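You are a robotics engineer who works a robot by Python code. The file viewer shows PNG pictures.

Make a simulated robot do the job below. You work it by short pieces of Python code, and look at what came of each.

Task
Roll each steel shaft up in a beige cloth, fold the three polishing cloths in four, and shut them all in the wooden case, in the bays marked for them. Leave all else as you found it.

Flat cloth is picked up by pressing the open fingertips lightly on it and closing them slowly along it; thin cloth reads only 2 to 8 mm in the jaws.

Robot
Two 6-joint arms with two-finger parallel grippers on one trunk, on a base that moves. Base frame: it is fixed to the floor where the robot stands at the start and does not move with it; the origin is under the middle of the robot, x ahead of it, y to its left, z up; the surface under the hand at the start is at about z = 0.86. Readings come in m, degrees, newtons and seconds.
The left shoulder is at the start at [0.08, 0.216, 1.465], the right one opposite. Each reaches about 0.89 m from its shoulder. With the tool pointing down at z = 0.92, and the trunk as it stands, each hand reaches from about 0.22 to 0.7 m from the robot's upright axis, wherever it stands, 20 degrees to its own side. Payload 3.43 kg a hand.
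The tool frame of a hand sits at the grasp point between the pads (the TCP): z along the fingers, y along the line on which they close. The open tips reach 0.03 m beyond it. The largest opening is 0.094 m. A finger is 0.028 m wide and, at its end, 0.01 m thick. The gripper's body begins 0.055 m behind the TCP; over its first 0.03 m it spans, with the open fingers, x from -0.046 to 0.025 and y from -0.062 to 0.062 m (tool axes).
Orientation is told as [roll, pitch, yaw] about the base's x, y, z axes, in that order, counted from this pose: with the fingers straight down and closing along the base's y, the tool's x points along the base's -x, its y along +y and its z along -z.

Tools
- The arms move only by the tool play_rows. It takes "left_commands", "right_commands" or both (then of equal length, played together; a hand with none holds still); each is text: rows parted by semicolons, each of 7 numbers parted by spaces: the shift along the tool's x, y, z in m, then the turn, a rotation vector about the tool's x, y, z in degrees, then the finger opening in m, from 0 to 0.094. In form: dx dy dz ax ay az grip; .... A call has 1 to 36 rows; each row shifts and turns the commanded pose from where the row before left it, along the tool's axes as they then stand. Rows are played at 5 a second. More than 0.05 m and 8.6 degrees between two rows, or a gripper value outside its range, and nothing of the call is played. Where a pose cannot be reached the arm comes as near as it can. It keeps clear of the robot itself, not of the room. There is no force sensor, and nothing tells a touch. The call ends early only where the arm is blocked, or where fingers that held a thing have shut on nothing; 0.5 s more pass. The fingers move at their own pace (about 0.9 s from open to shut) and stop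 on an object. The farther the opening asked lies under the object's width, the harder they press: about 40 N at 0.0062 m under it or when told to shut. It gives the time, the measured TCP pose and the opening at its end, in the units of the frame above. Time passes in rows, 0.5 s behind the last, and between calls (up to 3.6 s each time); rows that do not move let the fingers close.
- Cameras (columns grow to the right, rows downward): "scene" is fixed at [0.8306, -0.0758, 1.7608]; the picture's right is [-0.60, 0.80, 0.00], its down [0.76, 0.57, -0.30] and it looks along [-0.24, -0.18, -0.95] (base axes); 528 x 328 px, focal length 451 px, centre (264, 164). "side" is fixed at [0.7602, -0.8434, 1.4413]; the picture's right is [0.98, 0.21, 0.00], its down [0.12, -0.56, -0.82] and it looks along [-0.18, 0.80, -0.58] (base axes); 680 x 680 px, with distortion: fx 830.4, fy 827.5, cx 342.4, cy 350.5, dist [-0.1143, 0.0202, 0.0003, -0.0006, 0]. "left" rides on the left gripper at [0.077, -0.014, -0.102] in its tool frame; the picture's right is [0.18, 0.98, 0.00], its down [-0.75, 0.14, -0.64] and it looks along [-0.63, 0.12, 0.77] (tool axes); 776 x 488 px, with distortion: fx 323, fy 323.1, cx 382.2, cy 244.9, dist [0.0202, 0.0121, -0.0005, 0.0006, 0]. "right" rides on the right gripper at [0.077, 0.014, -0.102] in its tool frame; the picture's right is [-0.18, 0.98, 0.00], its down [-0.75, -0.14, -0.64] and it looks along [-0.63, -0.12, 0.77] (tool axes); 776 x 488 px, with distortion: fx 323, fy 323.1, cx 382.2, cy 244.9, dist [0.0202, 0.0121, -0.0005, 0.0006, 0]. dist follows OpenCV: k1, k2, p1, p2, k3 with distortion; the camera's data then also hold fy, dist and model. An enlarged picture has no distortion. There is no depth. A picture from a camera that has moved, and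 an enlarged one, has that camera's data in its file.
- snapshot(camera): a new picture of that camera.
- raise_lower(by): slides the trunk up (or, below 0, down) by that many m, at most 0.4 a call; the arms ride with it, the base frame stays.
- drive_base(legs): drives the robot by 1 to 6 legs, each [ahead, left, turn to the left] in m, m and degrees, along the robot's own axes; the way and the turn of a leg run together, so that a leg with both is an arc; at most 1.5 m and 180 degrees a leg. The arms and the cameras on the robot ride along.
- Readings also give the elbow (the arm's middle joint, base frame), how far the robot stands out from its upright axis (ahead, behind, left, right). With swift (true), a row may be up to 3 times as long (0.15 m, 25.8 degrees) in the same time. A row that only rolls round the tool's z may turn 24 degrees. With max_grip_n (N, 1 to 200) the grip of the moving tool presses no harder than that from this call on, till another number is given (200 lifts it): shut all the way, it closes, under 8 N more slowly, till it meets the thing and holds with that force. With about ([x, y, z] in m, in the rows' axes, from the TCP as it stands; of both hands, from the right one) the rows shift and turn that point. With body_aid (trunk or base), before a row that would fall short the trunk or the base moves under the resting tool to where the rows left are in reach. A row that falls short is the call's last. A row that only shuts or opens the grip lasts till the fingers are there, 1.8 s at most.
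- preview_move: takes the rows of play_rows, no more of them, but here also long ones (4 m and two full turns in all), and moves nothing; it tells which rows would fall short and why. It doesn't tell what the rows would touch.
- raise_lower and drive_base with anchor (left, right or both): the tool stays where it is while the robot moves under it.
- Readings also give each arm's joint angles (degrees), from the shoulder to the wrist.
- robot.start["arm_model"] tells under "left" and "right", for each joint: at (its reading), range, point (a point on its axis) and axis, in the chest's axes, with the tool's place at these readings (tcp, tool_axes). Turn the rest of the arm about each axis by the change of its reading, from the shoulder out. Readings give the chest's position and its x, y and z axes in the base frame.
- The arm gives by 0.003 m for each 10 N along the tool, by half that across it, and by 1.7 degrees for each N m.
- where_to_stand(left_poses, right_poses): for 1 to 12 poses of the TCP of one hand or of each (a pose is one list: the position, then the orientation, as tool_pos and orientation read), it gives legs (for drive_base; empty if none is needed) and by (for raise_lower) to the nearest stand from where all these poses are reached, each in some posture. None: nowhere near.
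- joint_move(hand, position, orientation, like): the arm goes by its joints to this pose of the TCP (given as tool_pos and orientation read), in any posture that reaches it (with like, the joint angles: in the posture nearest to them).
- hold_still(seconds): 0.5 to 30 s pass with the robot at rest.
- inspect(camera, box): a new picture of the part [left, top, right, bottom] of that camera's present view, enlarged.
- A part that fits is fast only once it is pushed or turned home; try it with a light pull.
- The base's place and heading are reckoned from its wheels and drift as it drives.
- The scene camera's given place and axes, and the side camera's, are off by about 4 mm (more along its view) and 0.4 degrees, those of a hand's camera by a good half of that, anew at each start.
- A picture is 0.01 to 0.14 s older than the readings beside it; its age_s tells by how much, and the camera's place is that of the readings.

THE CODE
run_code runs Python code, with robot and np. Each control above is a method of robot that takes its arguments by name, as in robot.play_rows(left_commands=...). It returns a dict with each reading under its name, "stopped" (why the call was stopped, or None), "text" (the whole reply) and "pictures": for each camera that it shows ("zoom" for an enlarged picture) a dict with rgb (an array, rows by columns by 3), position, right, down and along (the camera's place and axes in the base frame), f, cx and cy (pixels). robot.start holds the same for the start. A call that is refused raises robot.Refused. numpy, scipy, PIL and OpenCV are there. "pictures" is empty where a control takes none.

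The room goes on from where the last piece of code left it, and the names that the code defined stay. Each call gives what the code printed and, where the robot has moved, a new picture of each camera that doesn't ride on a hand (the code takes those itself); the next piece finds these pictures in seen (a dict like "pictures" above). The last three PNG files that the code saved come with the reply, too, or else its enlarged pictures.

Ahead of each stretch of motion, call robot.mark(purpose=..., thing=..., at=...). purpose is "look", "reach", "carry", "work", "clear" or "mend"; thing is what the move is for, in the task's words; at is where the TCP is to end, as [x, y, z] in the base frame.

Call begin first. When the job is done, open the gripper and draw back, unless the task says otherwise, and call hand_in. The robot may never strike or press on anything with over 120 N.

Request:
begin()

```text
The code runs in /workdir/runs/start0.
time: 0.0
left_tool_pos: [0.4484, 0.1068, 1.0031]
left_orientation: [0.0, 0.0, 0.0]
left_opening: 0.0939
left_joint angles: [-16.5, 6.8, 0.0, 107.9, 0.0, -114.6, 16.4]
left_elbow: [0.156, 0.193, 1.11]
right_tool_pos: [0.4823, -0.4176, 1.0024]
right_orientation: [0.0, 0.0, -0.1]
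right_opening: 0.0939
right_joint angles: [26.7, 16.8, 0.0, 94.2, 0.0, -111.0, -26.6]
right_elbow: [0.205, -0.279, 1.129]
trunk travel left (down, up): [-0.796, 0.044]
robot x, y, heading: [0.0006, -0.0021, 0.1]
stands out: [0.53, 0.33, 0.3, 0.48]
chest position: [0.0003, -0.0001, 1.4648]
chest axes: [[1.0, 0.0, -0.0002], [0.0, 1.0, 0.0001], [0.0002, -0.0001, 1.0]]
at 0 s; pictures: scene, side
```

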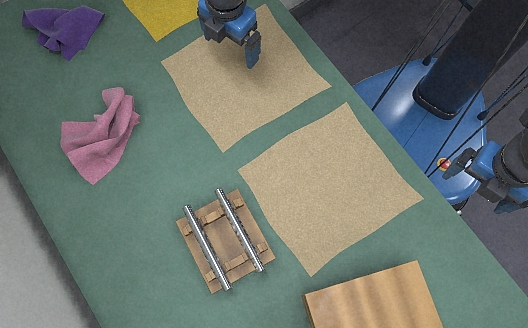

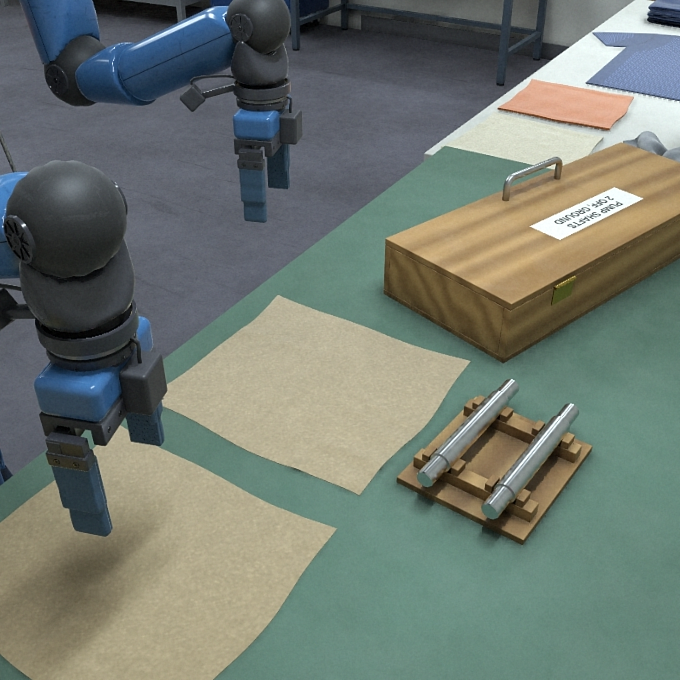

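```python
from PIL import Image
import cv2, json
print(robot.start.keys())
for k,v in robot.start.items():
    if k not in('pictures',): print(k, v)
print(robot.start['pictures'].keys())
for k,p in robot.start['pictures'].items():
    print(k,{a:(b if a!='rgb' else b.shape) for a,b in p.items()})
L=robot.snapshot(camera='left'); R=robot.snapshot(camera='right')
for n,s in(('left',L),('right',R)):
    for k,p in s['pictures'].items():
        print(k,{a:(b if a!='rgb' else b.shape) for a,b in p.items()})
        Image.fromarray(p['rgb']).save(f'{k}0.png')
```

```text
dict_keys(['stopped', 'text', 'time', 'left_tool_pos', 'left_orientation', 'left_opening', 'left_joint angles', 'left_elbow', 'right_tool_pos', 'right_orientation', 'right_opening', 'right_joint angles', 'right_elbow', 'trunk travel left (down, up)', 'robot x, y, heading', 'stands out', 'chest position', 'chest axes', 'pictures', 'arm_model'])
stopped None
text time: 0.0
left_tool_pos: [0.4484, 0.1068, 1.0031]
left_orientation: [0.0, 0.0, 0.0]
left_opening: 0.0939
left_joint angles: [-16.5, 6.8, 0.0, 107.9, 0.0, -114.6, 16.4]
left_elbow: [0.156, 0.193, 1.11]
right_tool_pos: [0.4823, -0.4176, 1.0024]
right_orientation: [0.0, 0.0, -0.1]
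right_opening: 0.0939
right_joint angles: [26.7, 16.8, 0.0, 94.2, 0.0, -111.0, -26.6]
right_elbow: [0.205, -0.279, 1.129]
trunk travel left (down, up): [-0.796, 0.044]
robot x, y, heading: [0.0006, -0.0021, 0.1]
stands out: [0.53, 0.33, 0.3, 0.48]
chest position: [0.0003, -0.0001, 1.4648]
chest axes: [[1.0, 0.0, -0.0002], [0.0, 1.0, 0.0001], [0.0002, -0.0001, 1.0]]
time 0.0
left_tool_pos [0.4484, 0.1068, 1.0031]
left_orientation [0.0, 0.0, 0.0]
left_opening 0.0939
left_joint angles [-16.5, 6.8, 0.0, 107.9, 0.0, -114.6, 16.4]
left_elbow [0.156, 0.193, 1.11]
right_tool_pos [0.4823, -0.4176, 1.0024]
right_orientation [0.0, 0.0, -0.1]
right_opening 0.0939
right_joint angles [26.7, 16.8, 0.0, 94.2, 0.0, -111.0, -26.6]
right_elbow [0.205, -0.279, 1.129]
trunk travel left (down, up) [-0.796, 0.044]
robot x, y, heading [0.0006, -0.0021, 0.1]
stands out [0.53, 0.33, 0.3, 0.48]
chest position [0.0003, -0.0001, 1.4648]
chest axes [[1.0, 0.0, -0.0002], [0.0, 1.0, 0.0001], [0.0002, -0.0001, 1.0]]
arm_model {'left': {'at': [-16.47, 6.8, 0.0, 107.85, -0.01, -114.61, 16.42], 'range': [[-107.0, 107.0], [-66.0, 124.0], [0.0, 0.0], [2.0, 147.0], [-164.0, 164.0], [-115.0, 115.0], [-172.0, 172.0]], 'point': [[0.0797, 0.2157, 0.1021], [0.0797, 0.2157, 0.0002], [0.0921, 0.2121, -0.1077], [0.1562, 0.1931, -0.3553], [0.2596, 0.1626, -0.3465], [0.4477, 0.1069, -0.2564], [0.4478, 0.1069, -0.3264]], 'axis': [[-0.0002, 0.0001, 1.0], [-0.2835, -0.959, 0.0], [0.0, 0.0, 0.0], [-0.2835, -0.959, 0.0], [-0.8715, 0.2576, -0.4173], [-0.2834, -0.959, -0.0002], [-0.001, 0.0001, 1.0]], 'slides': [False, False, False, False, False, False, False], 'tcp': [0.448, 0.1069, -0.4614], 'tool_axes': [[-1.0, 0.0006, -0.001], [0.0006, 1.0, -0.0001], [0.001, -0.0001, -1.0]]}, 'right': {'at': [26.67, 16.79, 0.0, 94.16, 0.01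, -110.95, -26.61], 'range': [[-107.0, 107.0], [-66.0, 124.0], [0.0, 0.0], [2.0, 147.0], [-164.0, 164.0], [-115.0, 115.0], [-172.0, 172.0]], 'point': [[0.0797, -0.2155, 0.1021], [0.0797, -0.2155, 0.0002], [0.1078, -0.2296, -0.1038], [0.205, -0.2785, -0.336], [0.3016, -0.327, -0.3342], [0.4818, -0.4175, -0.2569], [0.4819, -0.4175, -0.3269]], 'axis': [[0.0002, -0.0001, -1.0], [-0.4489, -0.8936, 0.0], [0.0, 0.0, 0.0], [-0.4489, -0.8936, 0.0], [0.8344, -0.4191, 0.3579], [-0.4488, -0.8936, -0.0002], [0.0004, 0.0001, -1.0]], 'slides': [False, False, False, False, False, False, False], 'tcp': [0.4819, -0.4175, -0.4619], 'tool_axes': [[-1.0, 0.001, -0.0004], [0.001, 1.0, 0.0001], [0.0004, 0.0001, -1.0]]}}
dict_keys(['scene', 'right', 'left', 'side'])
scene {'position': array([ 0.8306, -0.0758,  1.7608]), 'right': array([-0.6018,  0.7987,  0.    ]), 'down': array([ 0.7609,  0.5733, -0.3039]), 'along': array([-0.2427, -0.1829, -0.9527]), 'f': 450.6, 'cx': 264.0, 'cy': 164.0, 'age_s': 0.076, 'rgb': (328, 528, 3)}
right {'position': array([ 0.4064, -0.4043,  1.1046]), 'right': array([1.838e-01, 9.829e-01, 6.000e-04]), 'down': array([ 0.7538, -0.1413,  0.6417]), 'along': array([ 0.6309, -0.1176, -0.767 ]), 'f': 323.0, 'cx': 382.2, 'cy': 244.9, 'fy': 323.1, 'dist': array([ 0.0202,  0.0121, -0.0005,  0.0006,  0.    ]), 'model': 'radial', 'age_s': 0.036, 'rgb': (488, 776, 3)}
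left {'position': array([0.3706, 0.0924, 1.1049]), 'right': array([-1.847e-01,  9.828e-01,  4.000e-04]), 'down': array([0.7533, 0.1413, 0.6424]), 'along': array([ 0.6313,  0.119 , -0.7664]), 'f': 323.0, 'cx': 382.2, 'cy': 244.9, 'fy': 323.1, 'dist': array([ 0.0202,  0.0121, -0.0005,  0.0006,  0.    ]), 'model': 'radial', 'age_s': 0.045, 'rgb': (488, 776, 3)}
side {'position': array([ 0.7602, -0.8434,  1.4413]), 'right': array([0.9766, 0.2149, 0.    ]), 'down': array([ 0.1242, -0.5641, -0.8163]), 'along': array([-0.1754,  0.7972, -0.5776]), 'f': 830.4, 'cx': 342.4, 'cy': 350.5, 'fy': 827.5, 'dist': array([-0.1143,  0.0202,  0.0003, -0.0006,  0.    ]), 'model': 'radial', 'age_s': 0.086, 'rgb': (680, 680, 3)}
left {'position': array([0.3706, 0.0924, 1.1049]), 'right': array([-1.847e-01,  9.828e-01,  4.000e-04]), 'down': array([0.7533, 0.1413, 0.6424]), 'along': array([ 0.6313,  0.119 , -0.7664]), 'f': 323.0, 'cx': 382.2, 'cy': 244.9, 'fy': 323.1, 'dist': array([ 0.0202,  0.0121, -0.0005,  0.0006,  0.    ]), 'model': 'radial', 'age_s': 0.045, 'rgb': (488, 776, 3)}
right {'position': array([ 0.4064, -0.4043,  1.1046]), 'right': array([1.838e-01, 9.829e-01, 6.000e-04]), 'down': array([ 0.7538, -0.1413,  0.6417]), 'along': array([ 0.6309, -0.1176, -0.767 ]), 'f': 323.0, 'cx': 382.2, 'cy': 244.9, 'fy': 323.1, 'dist': array([ 0.0202,  0.0121, -0.0005,  0.0006,  0.    ]), 'model': 'radial', 'age_s': 0.036, 'rgb': (488, 776, 3)}
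at 0 s; pictures: left0.png, right0.png
```

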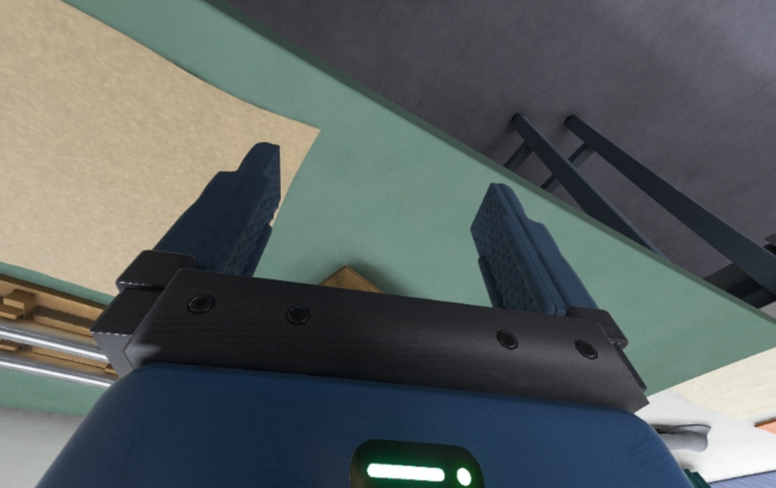

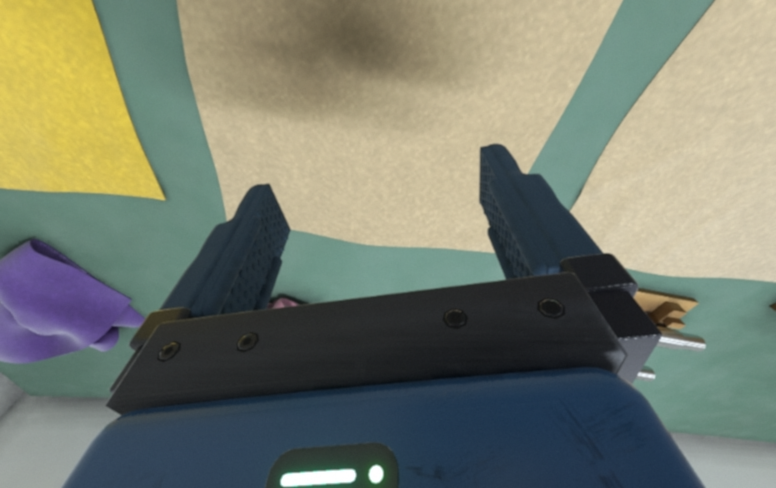

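```python
from scipy.spatial.transform import Rotation as Rot
def camK(p):
    return np.array([[p['f'],0,p['cx']],[0,p.get('fy',p['f']),p['cy']],[0,0,1.]]), np.array(p.get('dist',np.zeros(5)),float)
def camR(p):
    M=np.array([p['right'],p['down'],p['along']],float)
    u,s,vt=np.linalg.svd(M); return u@vt
def proj(p,X):
    X=np.asarray(X,float).reshape(-1,3)
    c=(X-p['position'])@camR(p).T
    K,d=camK(p)
    x=c[:,0]/c[:,2]; y=c[:,1]/c[:,2]; r2=x*x+y*y
    k=1+d[0]*r2+d[1]*r2*r2+d[4]*r2**3
    xd=x*k+2*d[2]*x*y+d[3]*(r2+2*x*x); yd=y*k+d[2]*(r2+2*y*y)+2*d[3]*x*y
    uv=np.stack([K[0,0]*xd+K[0,2],K[1,1]*yd+K[1,2]],1)
    uv[(c[:,2]<=0.01)|(r2>3)]=-1e4
    return uv
def ray(p,uv):
    K,d=camK(p)
    n=cv2.undistortPoints(np.array(uv,float).reshape(-1,1,2),K,d).reshape(-1,2)
    r=np.c_[n,np.ones(len(n))]@camR(p)
    return r/np.linalg.norm(r,axis=1,keepdims=True)
def hit(p,uv,z):
    r=ray(p,uv); t=(z-p['position'][2])/r[:,2]
    o=p['position']+r*t[:,None]
    return o[0] if len(o)==1 else o
def tri(*obs):
    A=np.zeros((3,3));b=np.zeros(3)
    for p,uv in obs:
        r=ray(p,uv)[0];M=np.eye(3)-np.outer(r,r);A+=M;b+=M@p['position']
    X=np.linalg.solve(A,b)
    return X,[float(np.round(np.linalg.norm(proj(p,X)[0]-uv),1)) for p,uv in obs]
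def ortho(p,xr,yr,z,res=0.001,grid=0.05,name=None):
    # image: up = +x, left = +y
    xs=np.arange(xr[1],xr[0],-res); ys=np.arange(yr[1],yr[0],-res)
    Y,X=np.meshgrid(ys,xs)
    uv=proj(p,np.stack([X.ravel(),Y.ravel(),np.full(X.size,z)],1)).astype(np.float32)
    im=cv2.remap(p['rgb'],uv[:,0].reshape(X.shape),uv[:,1].reshape(X.shape),cv2.INTER_CUBIC)
    im=np.ascontiguousarray(im)
    if grid:
        ov=im.copy()
        for x in np.arange(np.ceil(xr[0]/grid)*grid,xr[1],grid):
            r=int(round((xr[1]-x)/res)); cv2.line(ov,(0,r),(im.shape[1],r),(255,255,255),1)
        for y in np.arange(np.ceil(yr[0]/grid)*grid,yr[1],grid):
            c=int(round((yr[1]-y)/res)); cv2.line(ov,(c,0),(c,im.shape[0]),(255,255,255),1)
        im=cv2.addWeighted(ov,0.3,im,0.7,0)
        for x in np.arange(np.ceil(xr[0]/grid)*grid,xr[1],grid):
            r=int(round((xr[1]-x)/res)); cv2.putText(im,f'{x:.2f}',(2,r-2),0,0.4,(255,255,0),1)
        for y in np.arange(np.ceil(yr[0]/grid)*grid,yr[1],grid):
            c=int(round((yr[1]-y)/res)); cv2.putText(im,f'{y:.2f}',(c-15,12),0,0.38,(0,255,255),1)
    if name: Image.fromarray(im).save(name)
    return im
np.set_printoptions(precision=4,suppress=True)
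P0=robot.start['pictures']
ortho(P0['scene'],(0.2,1.1),(-0.85,0.5),0.86,0.001,name='o_scene.png')
ortho(P0['side'],(0.2,1.1),(-0.6,0.9),0.86,0.001,name='o_side.png')
Image.fromarray(P0['scene']['rgb']).resize((1584,984),Image.BICUBIC).save('s3.png')
```

```text
at 0 s; pictures: o_scene.png, o_side.png, s3.png
```

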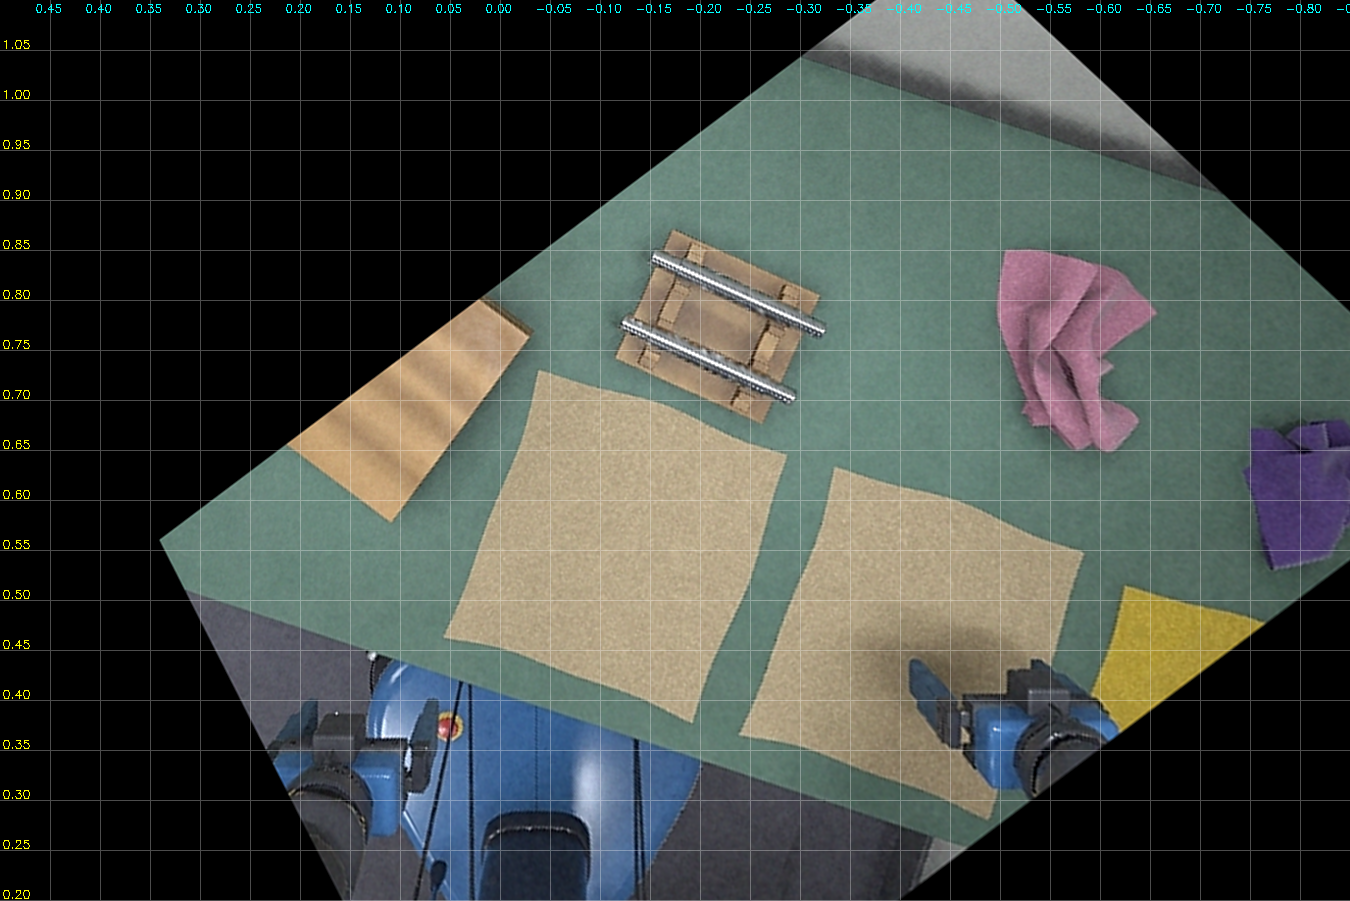

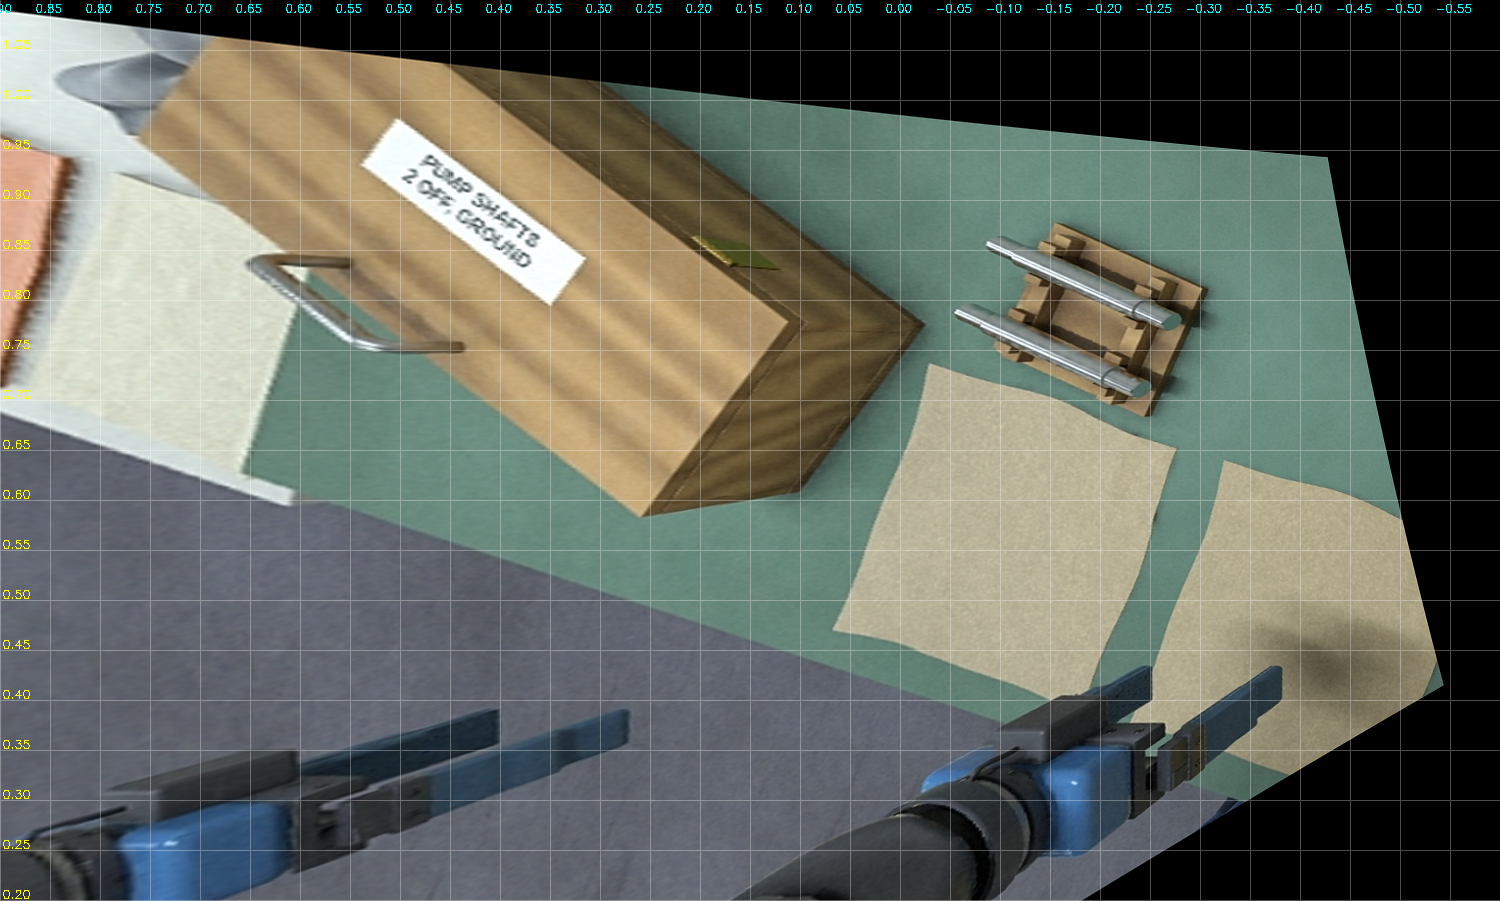

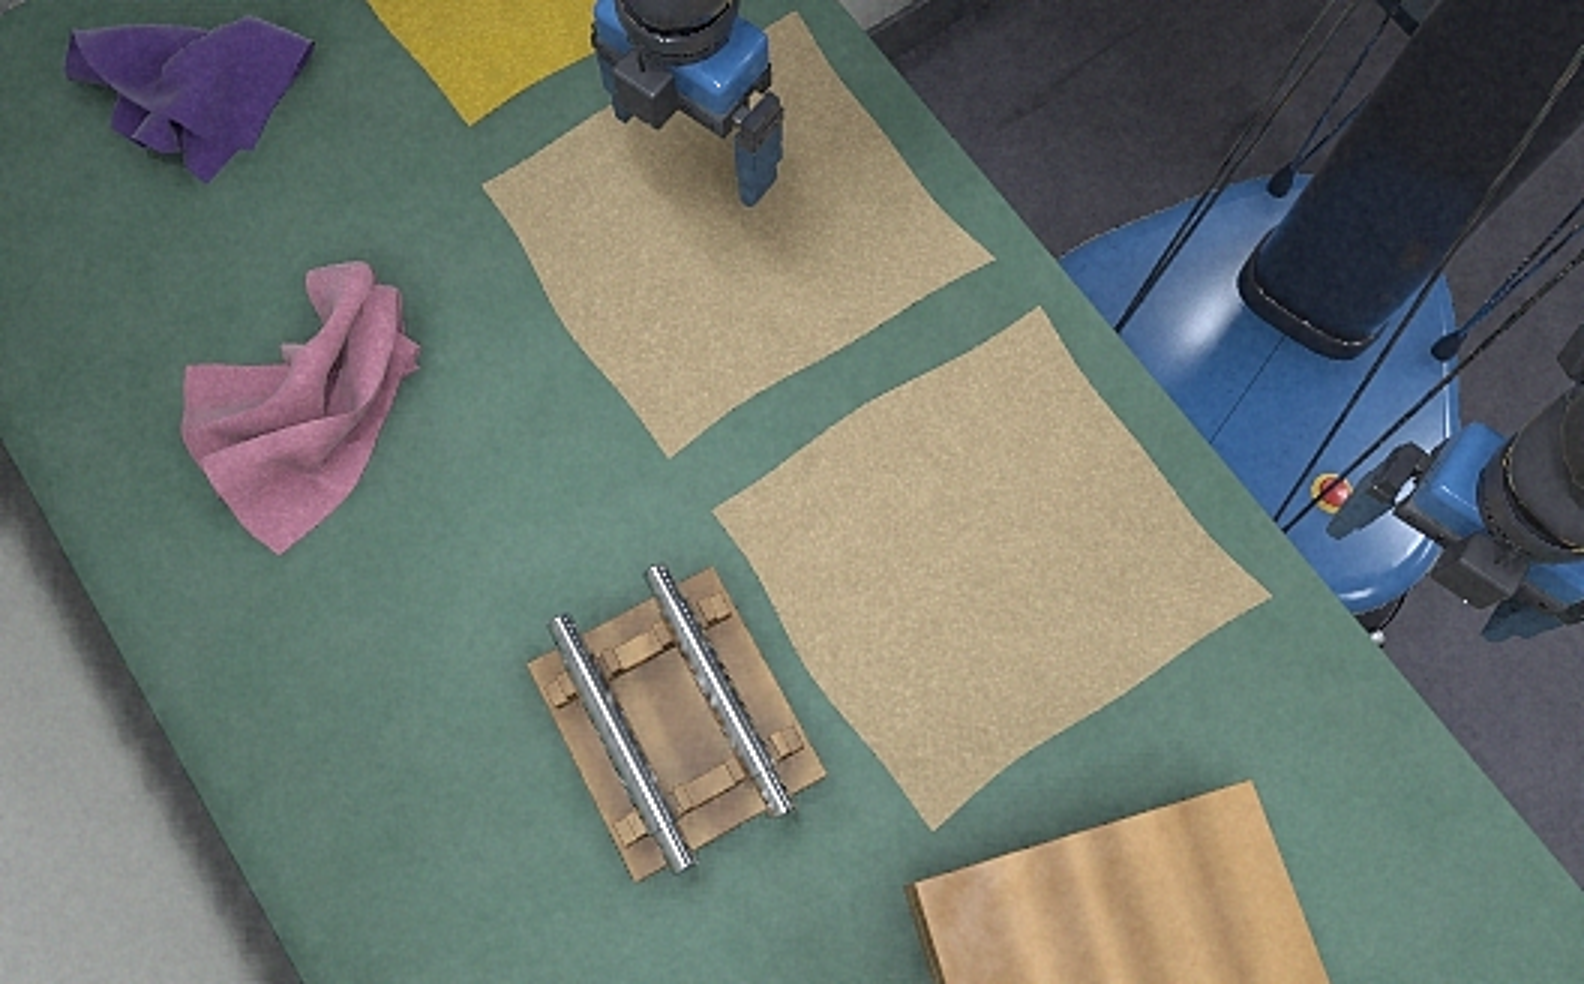

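```python
def zoom(cam,box,name=None):
    p=robot.inspect(camera=cam,box=list(map(int,box)))['pictures']['zoom']
    if name: Image.fromarray(p['rgb']).save(name)
    return p
zp=zoom('scene',[45,80,155,190],'zp.png'); zv=zoom('scene',[12,0,112,70],'zv.png'); zr=zoom('side',[380,360,610,560],'zr.png')
for p in (zp,zv,zr): print({a:(b if a!='rgb' else b.shape) for a,b in p.items()})
```

```text
{'position': array([ 0.8306, -0.0758,  1.7608]), 'right': array([-0.6018,  0.7987,  0.    ]), 'down': array([ 0.7609,  0.5733, -0.3039]), 'along': array([-0.2427, -0.1829, -0.9527]), 'f': 1343.6, 'cx': 753.0, 'cy': 250.5, 'age_s': 0.076, 'rgb': (328, 528, 3)}
{'position': array([ 0.8306, -0.0758,  1.7608]), 'right': array([-0.6018,  0.7987,  0.    ]), 'down': array([ 0.7609,  0.5733, -0.3039]), 'along': array([-0.2427, -0.1829, -0.9527]), 'f': 2111.3, 'cx': 1210.5, 'cy': 768.5, 'age_s': 0.076, 'rgb': (328, 528, 3)}
{'position': array([ 0.7602, -0.8434,  1.4413]), 'right': array([0.9766, 0.2149, 0.    ]), 'down': array([ 0.1242, -0.5641, -0.8163]), 'along': array([-0.1754,  0.7972, -0.5776]), 'f': 2398.6, 'cx': -108.8, 'cy': 16.5, 'age_s': 0.086, 'rgb': (680, 680, 3)}
at 0 s; pictures: zp.png, zv.png, zr.png
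```

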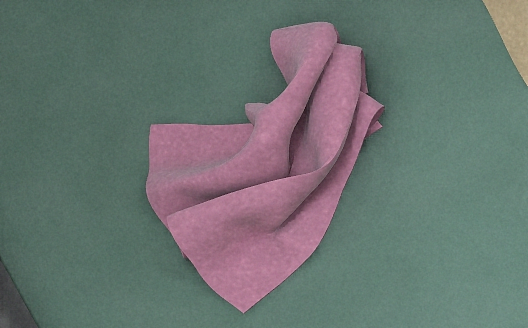

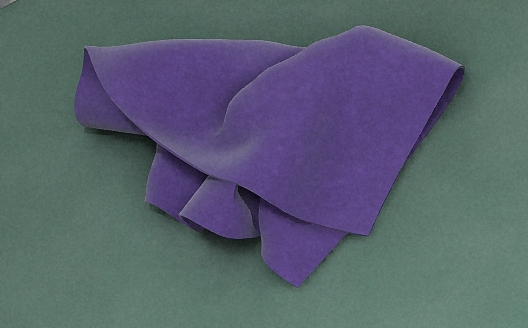

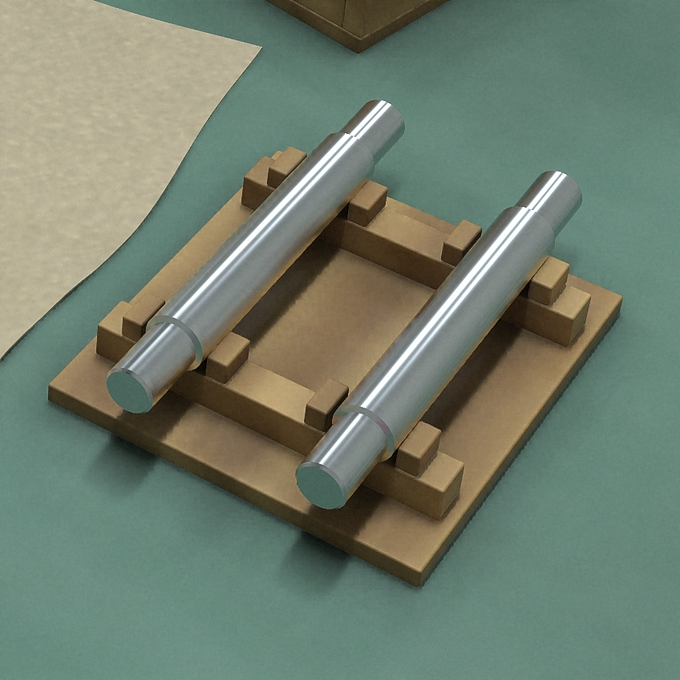

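```python
def zoom_at(cam,X,half,base=None,name=None):
    p=base if base is not None else robot.snapshot(camera=cam)['pictures'][cam]
    u,v=proj(p,X)[0]; H,W=p['rgb'].shape[:2]
    hw=half*W/H
    l=np.clip(u-hw,0,W-2*hw); t=np.clip(v-half,0,H-2*half)
    return zoom(cam,[l,t,l+2*hw,t+2*half],name)
def crop(p,X,r=60,s=2):
    u,v=proj(p,X)[0]; u=int(round(u)); v=int(round(v))
    im=cv2.copyMakeBorder(p['rgb'],r,r,r,r,cv2.BORDER_CONSTANT)
    return cv2.resize(im[v:v+2*r,u:u+2*r],None,fx=s,fy=s,interpolation=cv2.INTER_CUBIC),(u-r,v-r)
cA=np.array([[.73,-.037],[.646,-.286],[.378,-.193],[.463,.056]]); cB=np.array([[.633,-.335],[.548,-.583],[.281,-.49],[.366,-.239]])
corn={}
tiles=[]
for nm,c in(('A',cA),('B',cB)):
    for i in range(4):
        X=np.r_[c[i],.86]; cen=np.r_[c.mean(0),.86]
        for cam in('scene','side','left','right'):
            b=P0[cam]; u,v=proj(b,X)[0]; H,W=b['rgb'].shape[:2]
            if not(3<u<W-3 and 3<v<H-3): continue
            z=zoom_at(cam,X,{'scene':28,'side':60,'left':45,'right':45}[cam],b)
            im=cv2.GaussianBlur(z['rgb'],(0,0),1).astype(float)
            m=(im[...,0]-im[...,1]>-8)&(im[...,0]-im[...,2]>12)&(im[...,0]>90)
            uv0=proj(z,X)[0]; d=uv0-proj(z,X+(cen-X)*0.1)[0]; d/=np.linalg.norm(d)
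            rad=np.linalg.norm(proj(z,X+camR(z)[0]*0.022)[0]-uv0)
            ys,xs=np.nonzero(m); q=np.c_[xs,ys]; q=q[np.linalg.norm(q-uv0,axis=1)<rad]
            if len(q)<50: continue
            k=q[np.argmax(q@d)]
            if np.linalg.norm(k-uv0)>0.9*rad: continue
            corn[(nm,i,cam)]=(z,k+0.5)
            t=z['rgb'].copy(); cv2.circle(t,tuple(map(int,k)),4,(255,0,0),1)
            t=cv2.copyMakeBorder(t,70,70,70,70,cv2.BORDER_CONSTANT)[k[1]:k[1]+140,k[0]:k[0]+140].copy()
            cv2.putText(t,f'{nm}{i}{cam}',(2,12),0,.45,(255,255,255),1); tiles.append(t)
            print(nm,i,cam,hit(z,k+0.5,.86))
while len(tiles)%7: tiles.append(np.zeros_like(tiles[0]))
Image.fromarray(np.vstack([np.hstack(tiles[i:i+7]) for i in range(0,len(tiles),7)])).save('t.png')
```

```text
A 0 scene [ 0.7307 -0.0374  0.86  ]
A 0 side [ 0.7375 -0.0299  0.86  ]
A 1 scene [ 0.6454 -0.2848  0.86  ]
A 1 side [ 0.6526 -0.2769  0.86  ]
A 2 scene [ 0.3781 -0.1897  0.86  ]
A 3 scene [0.464  0.0581 0.86  ]
A 3 side [0.4715 0.0659 0.86  ]
A 3 left [0.4686 0.0635 0.86  ]
B 0 scene [ 0.6335 -0.3331  0.86  ]
B 0 side [ 0.6405 -0.3242  0.86  ]
B 0 right [ 0.6383 -0.3326  0.86  ]
B 1 scene [ 0.548  -0.5816  0.86  ]
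B 1 right [ 0.5526 -0.5777  0.86  ]
B 3 scene [ 0.3665 -0.2376  0.86  ]
B 3 side [ 0.3786 -0.2302  0.86  ]
at 0 s; pictures: t.png
```

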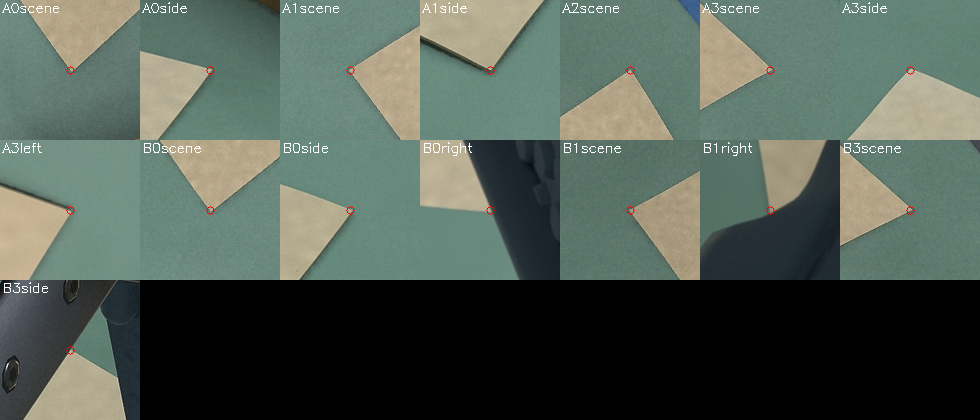

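```python
R0=np.diag([-1.,1,-1])
def RofO(o): return Rot.from_euler('xyz',o,degrees=True).as_matrix()@R0
def OofR(R): return Rot.from_matrix(R@R0.T).as_euler('xyz',degrees=True)
S=robot.start
def tips(S,h):
    R=RofO(S[h+'_orientation']); p=np.array(S[h+'_tool_pos']); w=S[h+'_opening']/2
    return np.array([p+R@np.array([sx*.014,sy*(w+t),.03]) for sy in(-1,1) for t in(0,.01) for sx in(-1,1)])
def show_tips(cam,h,half,S):
    T=tips(S,h); z=zoom_at(cam,T.mean(0),half)
    im=cv2.resize(z['rgb'],None,fx=2,fy=2,interpolation=cv2.INTER_CUBIC) if cam!='side' else z['rgb'].copy()
    s=2 if cam!='side' else 1
    for i,uv in enumerate(proj(z,T)):
        cv2.circle(im,(int(uv[0]*s),int(uv[1]*s)),2,(255,0,0),-1)
    return z,im
zs1,a=show_tips('side','left',58,S); zs2,b=show_tips('side','right',90,S)
Image.fromarray(np.hstack([a,b])).save('t1.png')
zc1,a=show_tips('scene','left',30,S); zc2,b=show_tips('scene','right',30,S)
Image.fromarray(np.vstack([a,b])).save('t2.png')
ims=[]
for h in('left','right'):
    im=cv2.resize(P0[h]['rgb'],None,fx=2,fy=2,interpolation=cv2.INTER_CUBIC)
    for uv in proj(P0[h],tips(S,h)): cv2.circle(im,(int(uv[0]*2),int(uv[1]*2)),2,(255,0,0),-1)
    ims.append(im[200:600,300:1300])
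Image.fromarray(np.vstack(ims)).save('t3.png')
```

```text
at 0 s; pictures: t1.png, t2.png, t3.png
```

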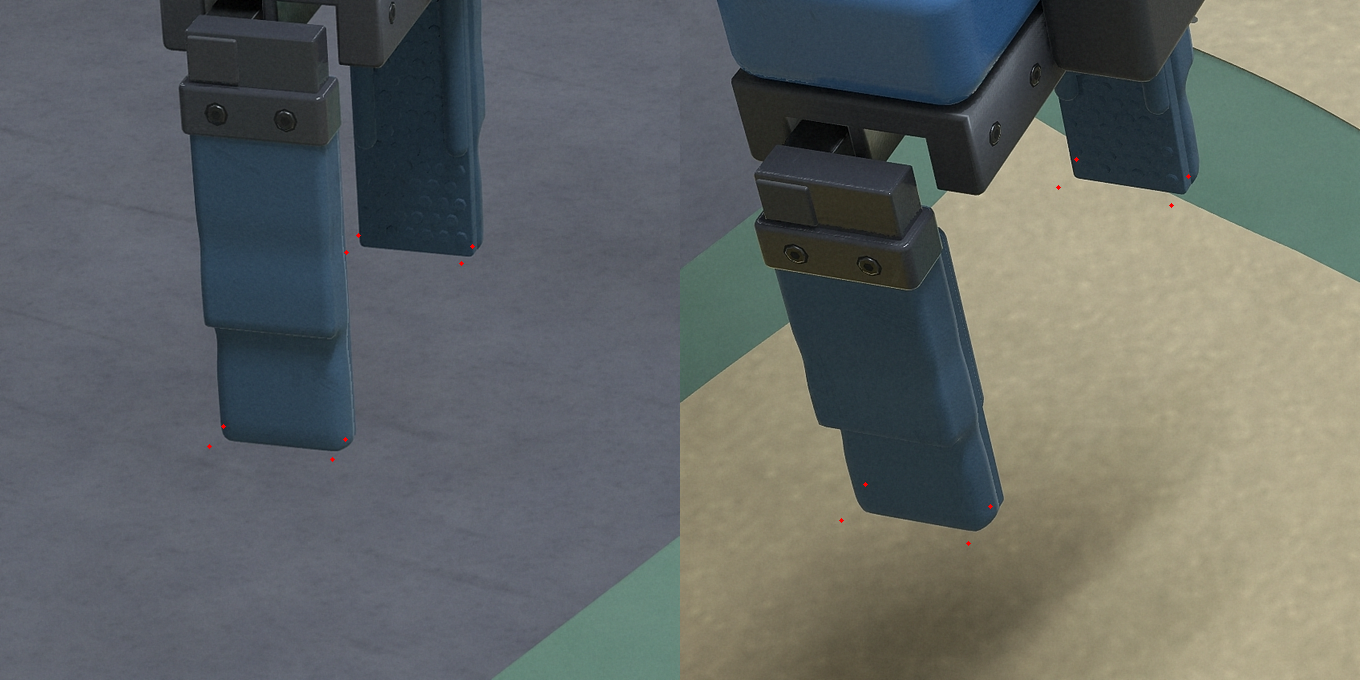

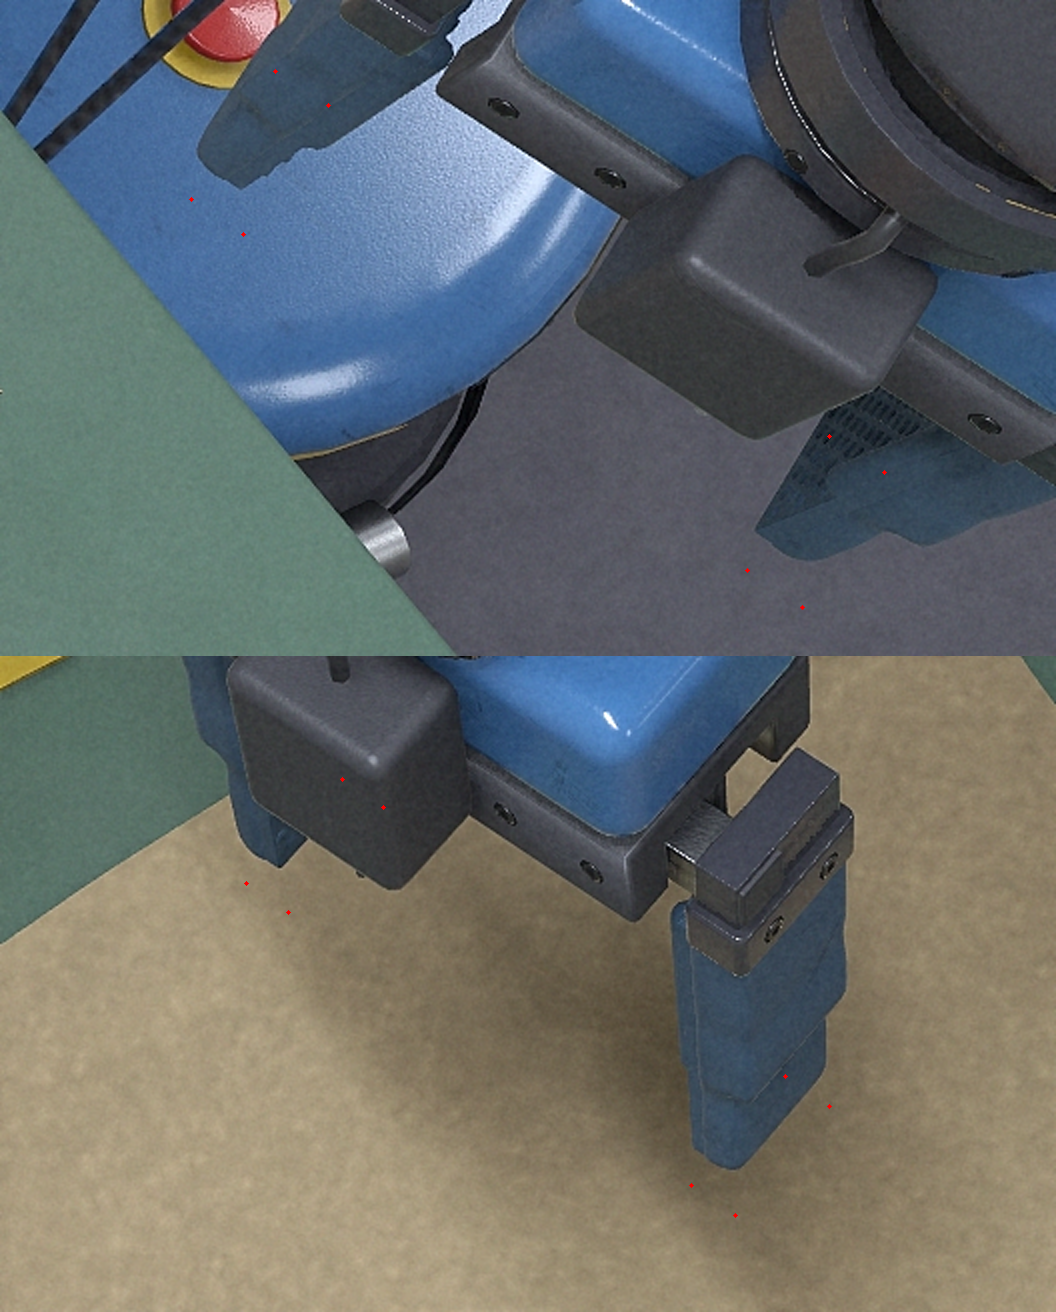

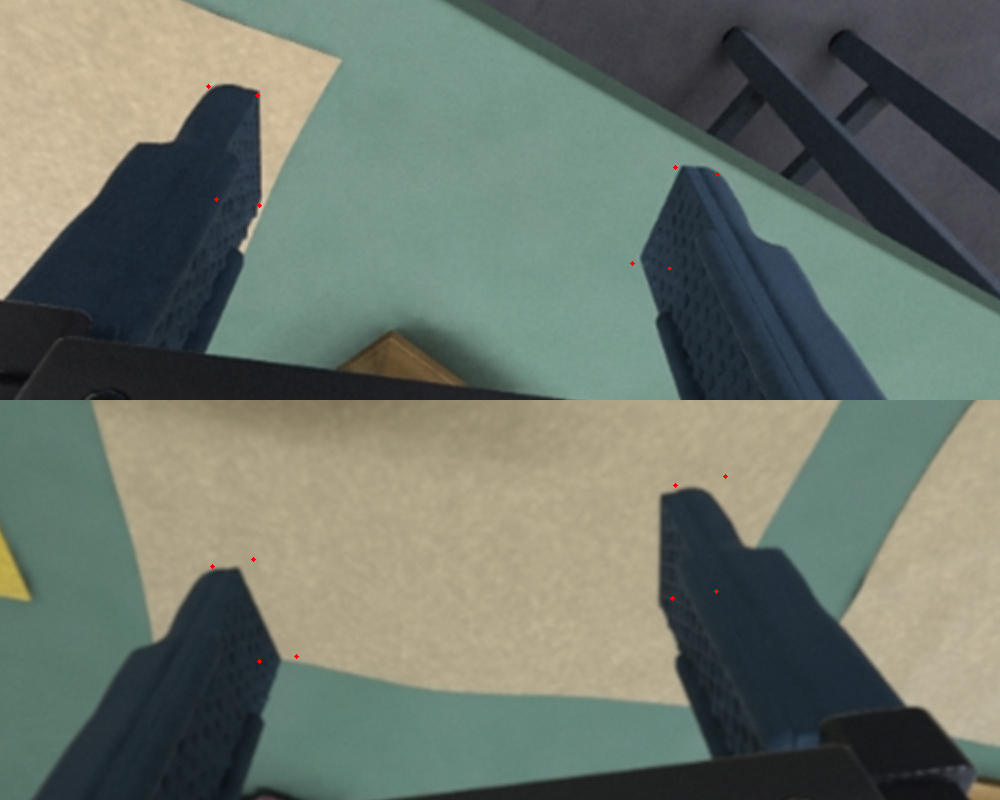

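```python
from scipy.optimize import least_squares
CAL={c:np.zeros(6) for c in('scene','side','left','right')}
def fix(p,cam,c=None):
    c=CAL[cam] if c is None else c
    if 'raw' in p: p=p['raw']
    M=camR(p); q=dict(p); q['raw']=p; q['cam']=cam
    q['position']=p['position']+c[:3]@M
    M2=Rot.from_rotvec(c[3:]).as_matrix().T@M
    q['right'],q['down'],q['along']=M2
    return q
TL=tips(S,'left'); TR=tips(S,'right')
# idx: 0:(y-,in,x-),1:(y-,in,x+),4:(y+,in,x-),5:(y+,in,x+)
known=[('side',zs1,TL[5],(360,245)),('side',zs1,TL[4],(474,256)),('side',zs2,TR[5],(394,178)),('side',zs2,TR[4],(506,194)),
('scene',zc1,TL[0],(120,94.5)),('scene',zc1,TL[4],(377.5,264.5)),('scene',zc2,TR[0],(139,106)),('scene',zc2,TR[4],(346,246))]
for i,uv in((1,(259,91)),(0,(261,200)),(5,(681,166)),(4,(640,257))): known.append(('left',P0['left'],TL[i],((uv[0]+300)/2,(uv[1]+200)/2)))
for i,uv in((1,(239,568)),(0,(281,659)),(5,(661,494)),(4,(659,602))): known.append(('right',P0['right'],TR[i],((uv[0]+300)/2,(uv[1]-200)/2)))
free={}
for (nm,i,cam),(z,uv) in corn.items():
    if (nm,i,cam) in(('B',0,'right'),('B',1,'right'),('B',3,'side')): continue
    free.setdefault((nm,i),[]).append((cam,z,uv))
# yellow corner
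Xy=np.array([.514,-.625,.86]); free[('Y',0)]=[]
for cam,half in(('scene',28),('right',45)):
    z=zoom_at(cam,Xy,half); im=cv2.GaussianBlur(z['rgb'],(0,0),1).astype(float)
    m=(im[...,0]-im[...,2]>70)&(im[...,2]<0.55*im[...,1]); ys,xs=np.nonzero(m); q=np.c_[xs,ys]
    d=proj(z,Xy+[.01,.005,0])[0]-proj(z,Xy)[0]; k=q[np.argmax(q@d)]+.5
    free[('Y',0)].append((cam,z,k)); print(cam,hit(z,k,.86))
keys=list(free); cams=list(CAL)
def res(v):
    C={c:v[6*i:6*i+6] for i,c in enumerate(cams)}; zt=v[24]; r=[]
    def e(cam,z,X,uv,sig):
        q=fix(z,cam,C[cam]); d=np.linalg.norm(X-q['position'])
        return (proj(q,X)[0]-uv)*d/z['f']/sig
    for cam,z,X,uv in known: r+=list(e(cam,z,X,uv,.001 if cam in('scene','side') else .0004))
    for j,k in enumerate(keys):
        X=np.r_[v[25+2*j:27+2*j],zt]
        for cam,z,uv in free[k]: r+=list(e(cam,z,X,uv,.0006))
    for c in cams:
        s=1 if c in('scene','side') else .55
        r+=list(C[c][:3]/(np.array([.003,.003,.006])*s))+list(C[c][3:]/(np.radians(.3)*s))
    return np.array(r)
v0=np.r_[np.zeros(24),.86,np.ravel([hit(free[k][0][1],free[k][0][2],.86)[:2] for k in keys])]
o=least_squares(res,v0,x_scale=.001); v=o.x
for i,c in enumerate(cams): CAL[c]=v[6*i:6*i+6]; print(c,v[6*i:6*i+3],np.degrees(v[6*i+3:6*i+6]))
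print('z',v[24],'sd',np.sqrt(np.linalg.inv(o.jac.T@o.jac)[24,24]),'rms',np.sqrt(np.mean(o.fun**2)),np.abs(o.fun).max())
for j,k in enumerate(keys): print(k,v[25+2*j:27+2*j])
```

```text
scene [ 0.5142 -0.6231  0.86  ]
right [ 0.5218 -0.619   0.86  ]
scene [-0.0004  0.0015  0.0019] [-0.3741  0.0612  0.0373]
side [-0.0023  0.0005 -0.0036] [-0.0916  0.0007 -0.0524]
left [-0.0007  0.0007  0.0013] [-0.0228 -0.0765 -0.0037]
right [ 0.0032 -0.0013  0.0002] [0.0232 0.0404 0.0375]
z 0.8593695300795587 sd 0.0006823000182136419 rms 0.6834145637822995 1.9492099854591296
('A', 0) [ 0.7361 -0.033 ]
('A', 1) [ 0.6511 -0.2797]
('A', 2) [ 0.3853 -0.1845]
('A', 3) [0.4702 0.0625]
('B', 0) [ 0.6391 -0.3276]
('B', 1) [ 0.5543 -0.5741]
('B', 3) [ 0.3738 -0.2321]
('Y', 0) [ 0.521  -0.6149]
at 0 s; pictures: 034_zoom.png, 036_zoom.png
```

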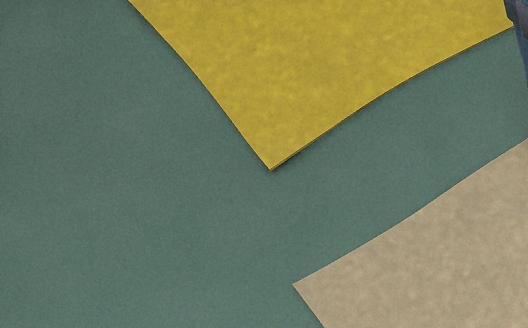

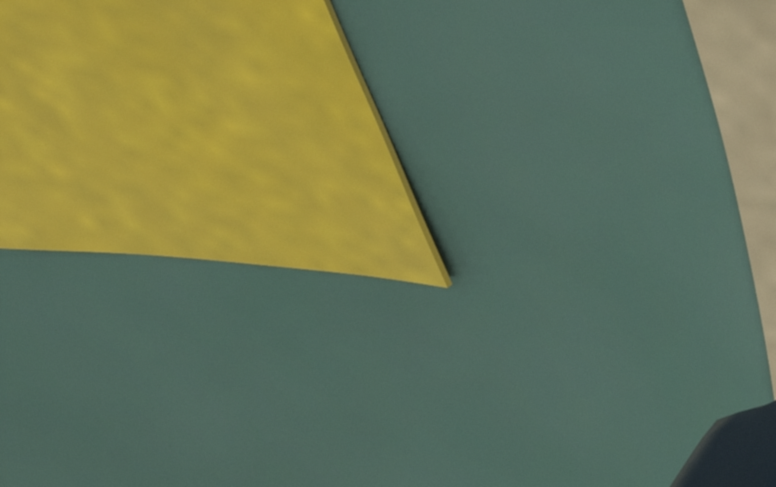

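```python
def Z(cam,box,name=None): return fix(zoom(cam,box,name),cam)
def snap(cam,name=None):
    p=fix(robot.snapshot(camera=cam)['pictures'][cam],cam)
    if name: Image.fromarray(p['rgb']).save(name)
    return p
def ZA(cam,X,half,name=None): return fix(zoom_at(cam,X,half,snap(cam),name),cam)
zr=fix(zr,'side')
zr2=Z('scene',[170,180,290,300]); Image.fromarray(zr2['rgb']).resize((1056,656),Image.BICUBIC).save('a.png')
zc=Z('side',[370,100,680,410],'b.png')
zh=Z('side',[470,125,600,255],'c.png')
```

```text
at 0 s; pictures: a.png, b.png, c.png
```

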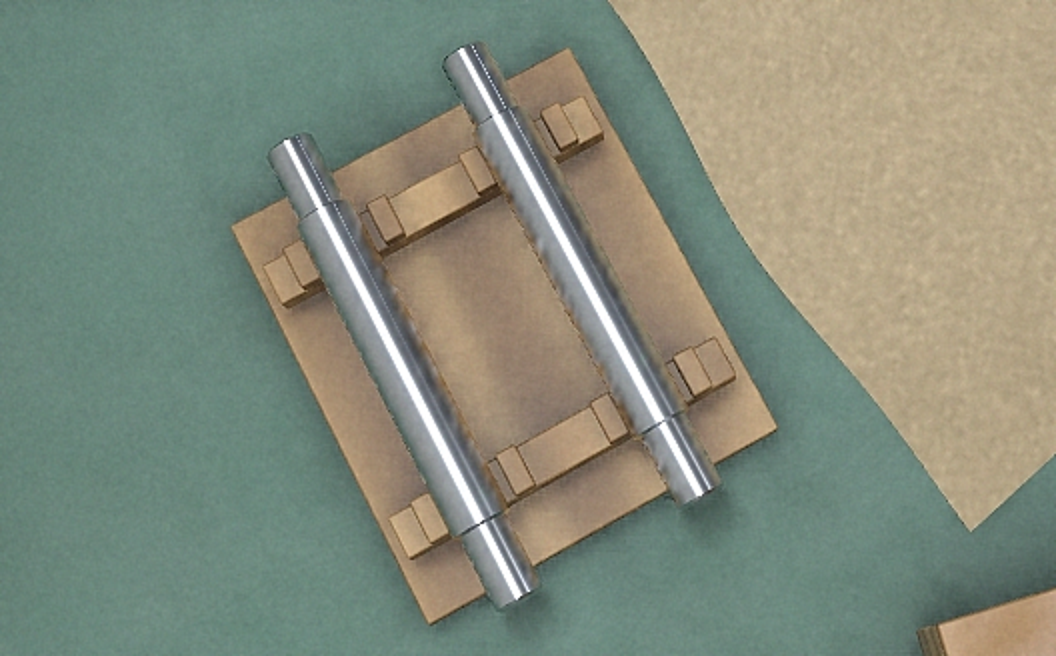

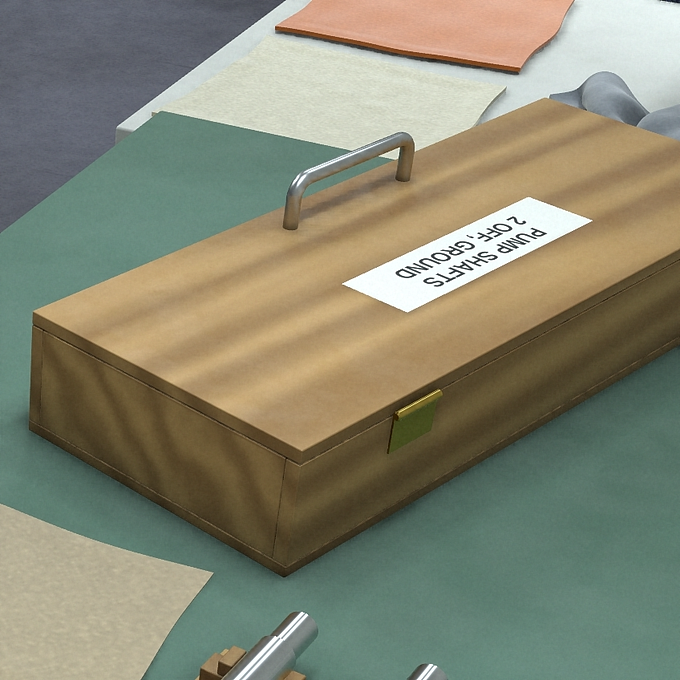

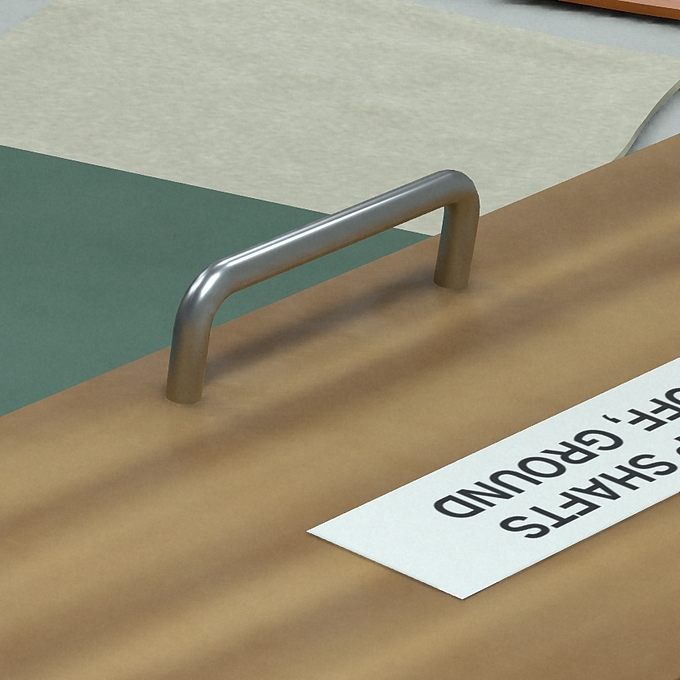

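```python
ZT=0.858
sc=snap('scene'); sd=snap('side')
e=[tri((zr,(126,393)),(zr2,(464/2,53/2))),tri((zr,(382,121)),(zr2,(698/2,492/2))),tri((zr,(319,487)),(zr2,(289/2,144/2))),tri((zr,(557,194)),(zr2,(518/2,595/2)))]
for x in e: print(x)
SH=[np.array([e[0][0],e[1][0]]),np.array([e[2][0],e[3][0]])]
for s in SH: d=s[1]-s[0]; print('shaft',s.mean(0),np.linalg.norm(d),np.degrees(np.arctan2(d[1],d[0]))-90)
D=np.linalg.norm(SH[0].mean(0)-zr['position']); print('mm/px',D/zr['f']*1e3)
print('rack',tri((zr,(48,384)),(zr2,(569/2,48/2))),tri((zr,(421,570)),(zr2,(231/2,228/2))))
# case
c1=tri((zc,(34,312)),(sc,(1253/3,780/3))); c2=tri((zc,(302,450)),(sc,(917/3,884/3))); print(c1,c2)
zl=(c1[0][2]+c2[0][2])/2
print('bottom',hit(zc,(28,431),ZT),hit(zc,(285,577),ZT))
c3=hit(zc,(549,98),zl); print('far',c3,np.linalg.norm(c3-c1[0]),np.linalg.norm(c2[0]-c1[0]))
h1=hit(zh,(183,398),zl);h2=hit(zh,(452,283),zl);print('handle feet',h1,h2)
# table edges
E=hit(sc,np.array([[838,0],[1584,885],[0,440],[302,984]])/3,ZT); print(E, np.degrees(np.arctan2(*(E[1]-E[0])[[1,0]]))-90, np.degrees(np.arctan2(*(E[3]-E[2])[[1,0]]))-90)
print('bench left end',hit(zc,(158,111),ZT), 'right',hit(sc,(20/3,5/3),ZT))
```

```text
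(array([ 0.7119, -0.278 ,  0.8909]), [0.1, 0.0])
(array([ 0.7853, -0.1166,  0.8929]), [0.9, 0.5])
(array([ 0.7761, -0.3069,  0.8917]), [0.6, 0.3])
(array([ 0.8491, -0.1449,  0.8919]), [0.7, 0.4])
shaft [ 0.7486 -0.1973  0.8919] 0.17734415581093949 -24.44984353491334
shaft [ 0.8126 -0.2259  0.8918] 0.17774371269099987 -24.254455075211837
mm/px 0.35520734485601063
rack (array([ 0.6833, -0.2537,  0.866 ]), [0.4, 0.2]) (array([ 0.8109, -0.3106,  0.8663]), [0.1, 0.1])
(array([0.6073, 0.098 , 0.9424]), [1.6, 0.5]) (array([ 0.7749, -0.027 ,  0.9428]), [0.8, 0.2])
bottom [0.6072 0.0971 0.858 ] [ 0.7758 -0.0259  0.858 ]
far [0.9344 0.5297 0.9426] 0.5416586721674602 0.20907783820695142
handle feet [0.7531 0.2512 0.9426] [0.8257 0.3478 0.9426]
[[ 0.2606 -0.4587  0.858 ]
 [ 0.5124  0.3197  0.858 ]
 [ 0.912  -0.7137  0.858 ]
 [ 1.0493 -0.2951  0.858 ]] -17.92686893185686 -18.149062207703537
bench left end [0.6242 0.6549 0.858 ] right [ 0.651  -0.9694  0.858 ]
at 0 s; pictures: none, as the robot has not moved
```

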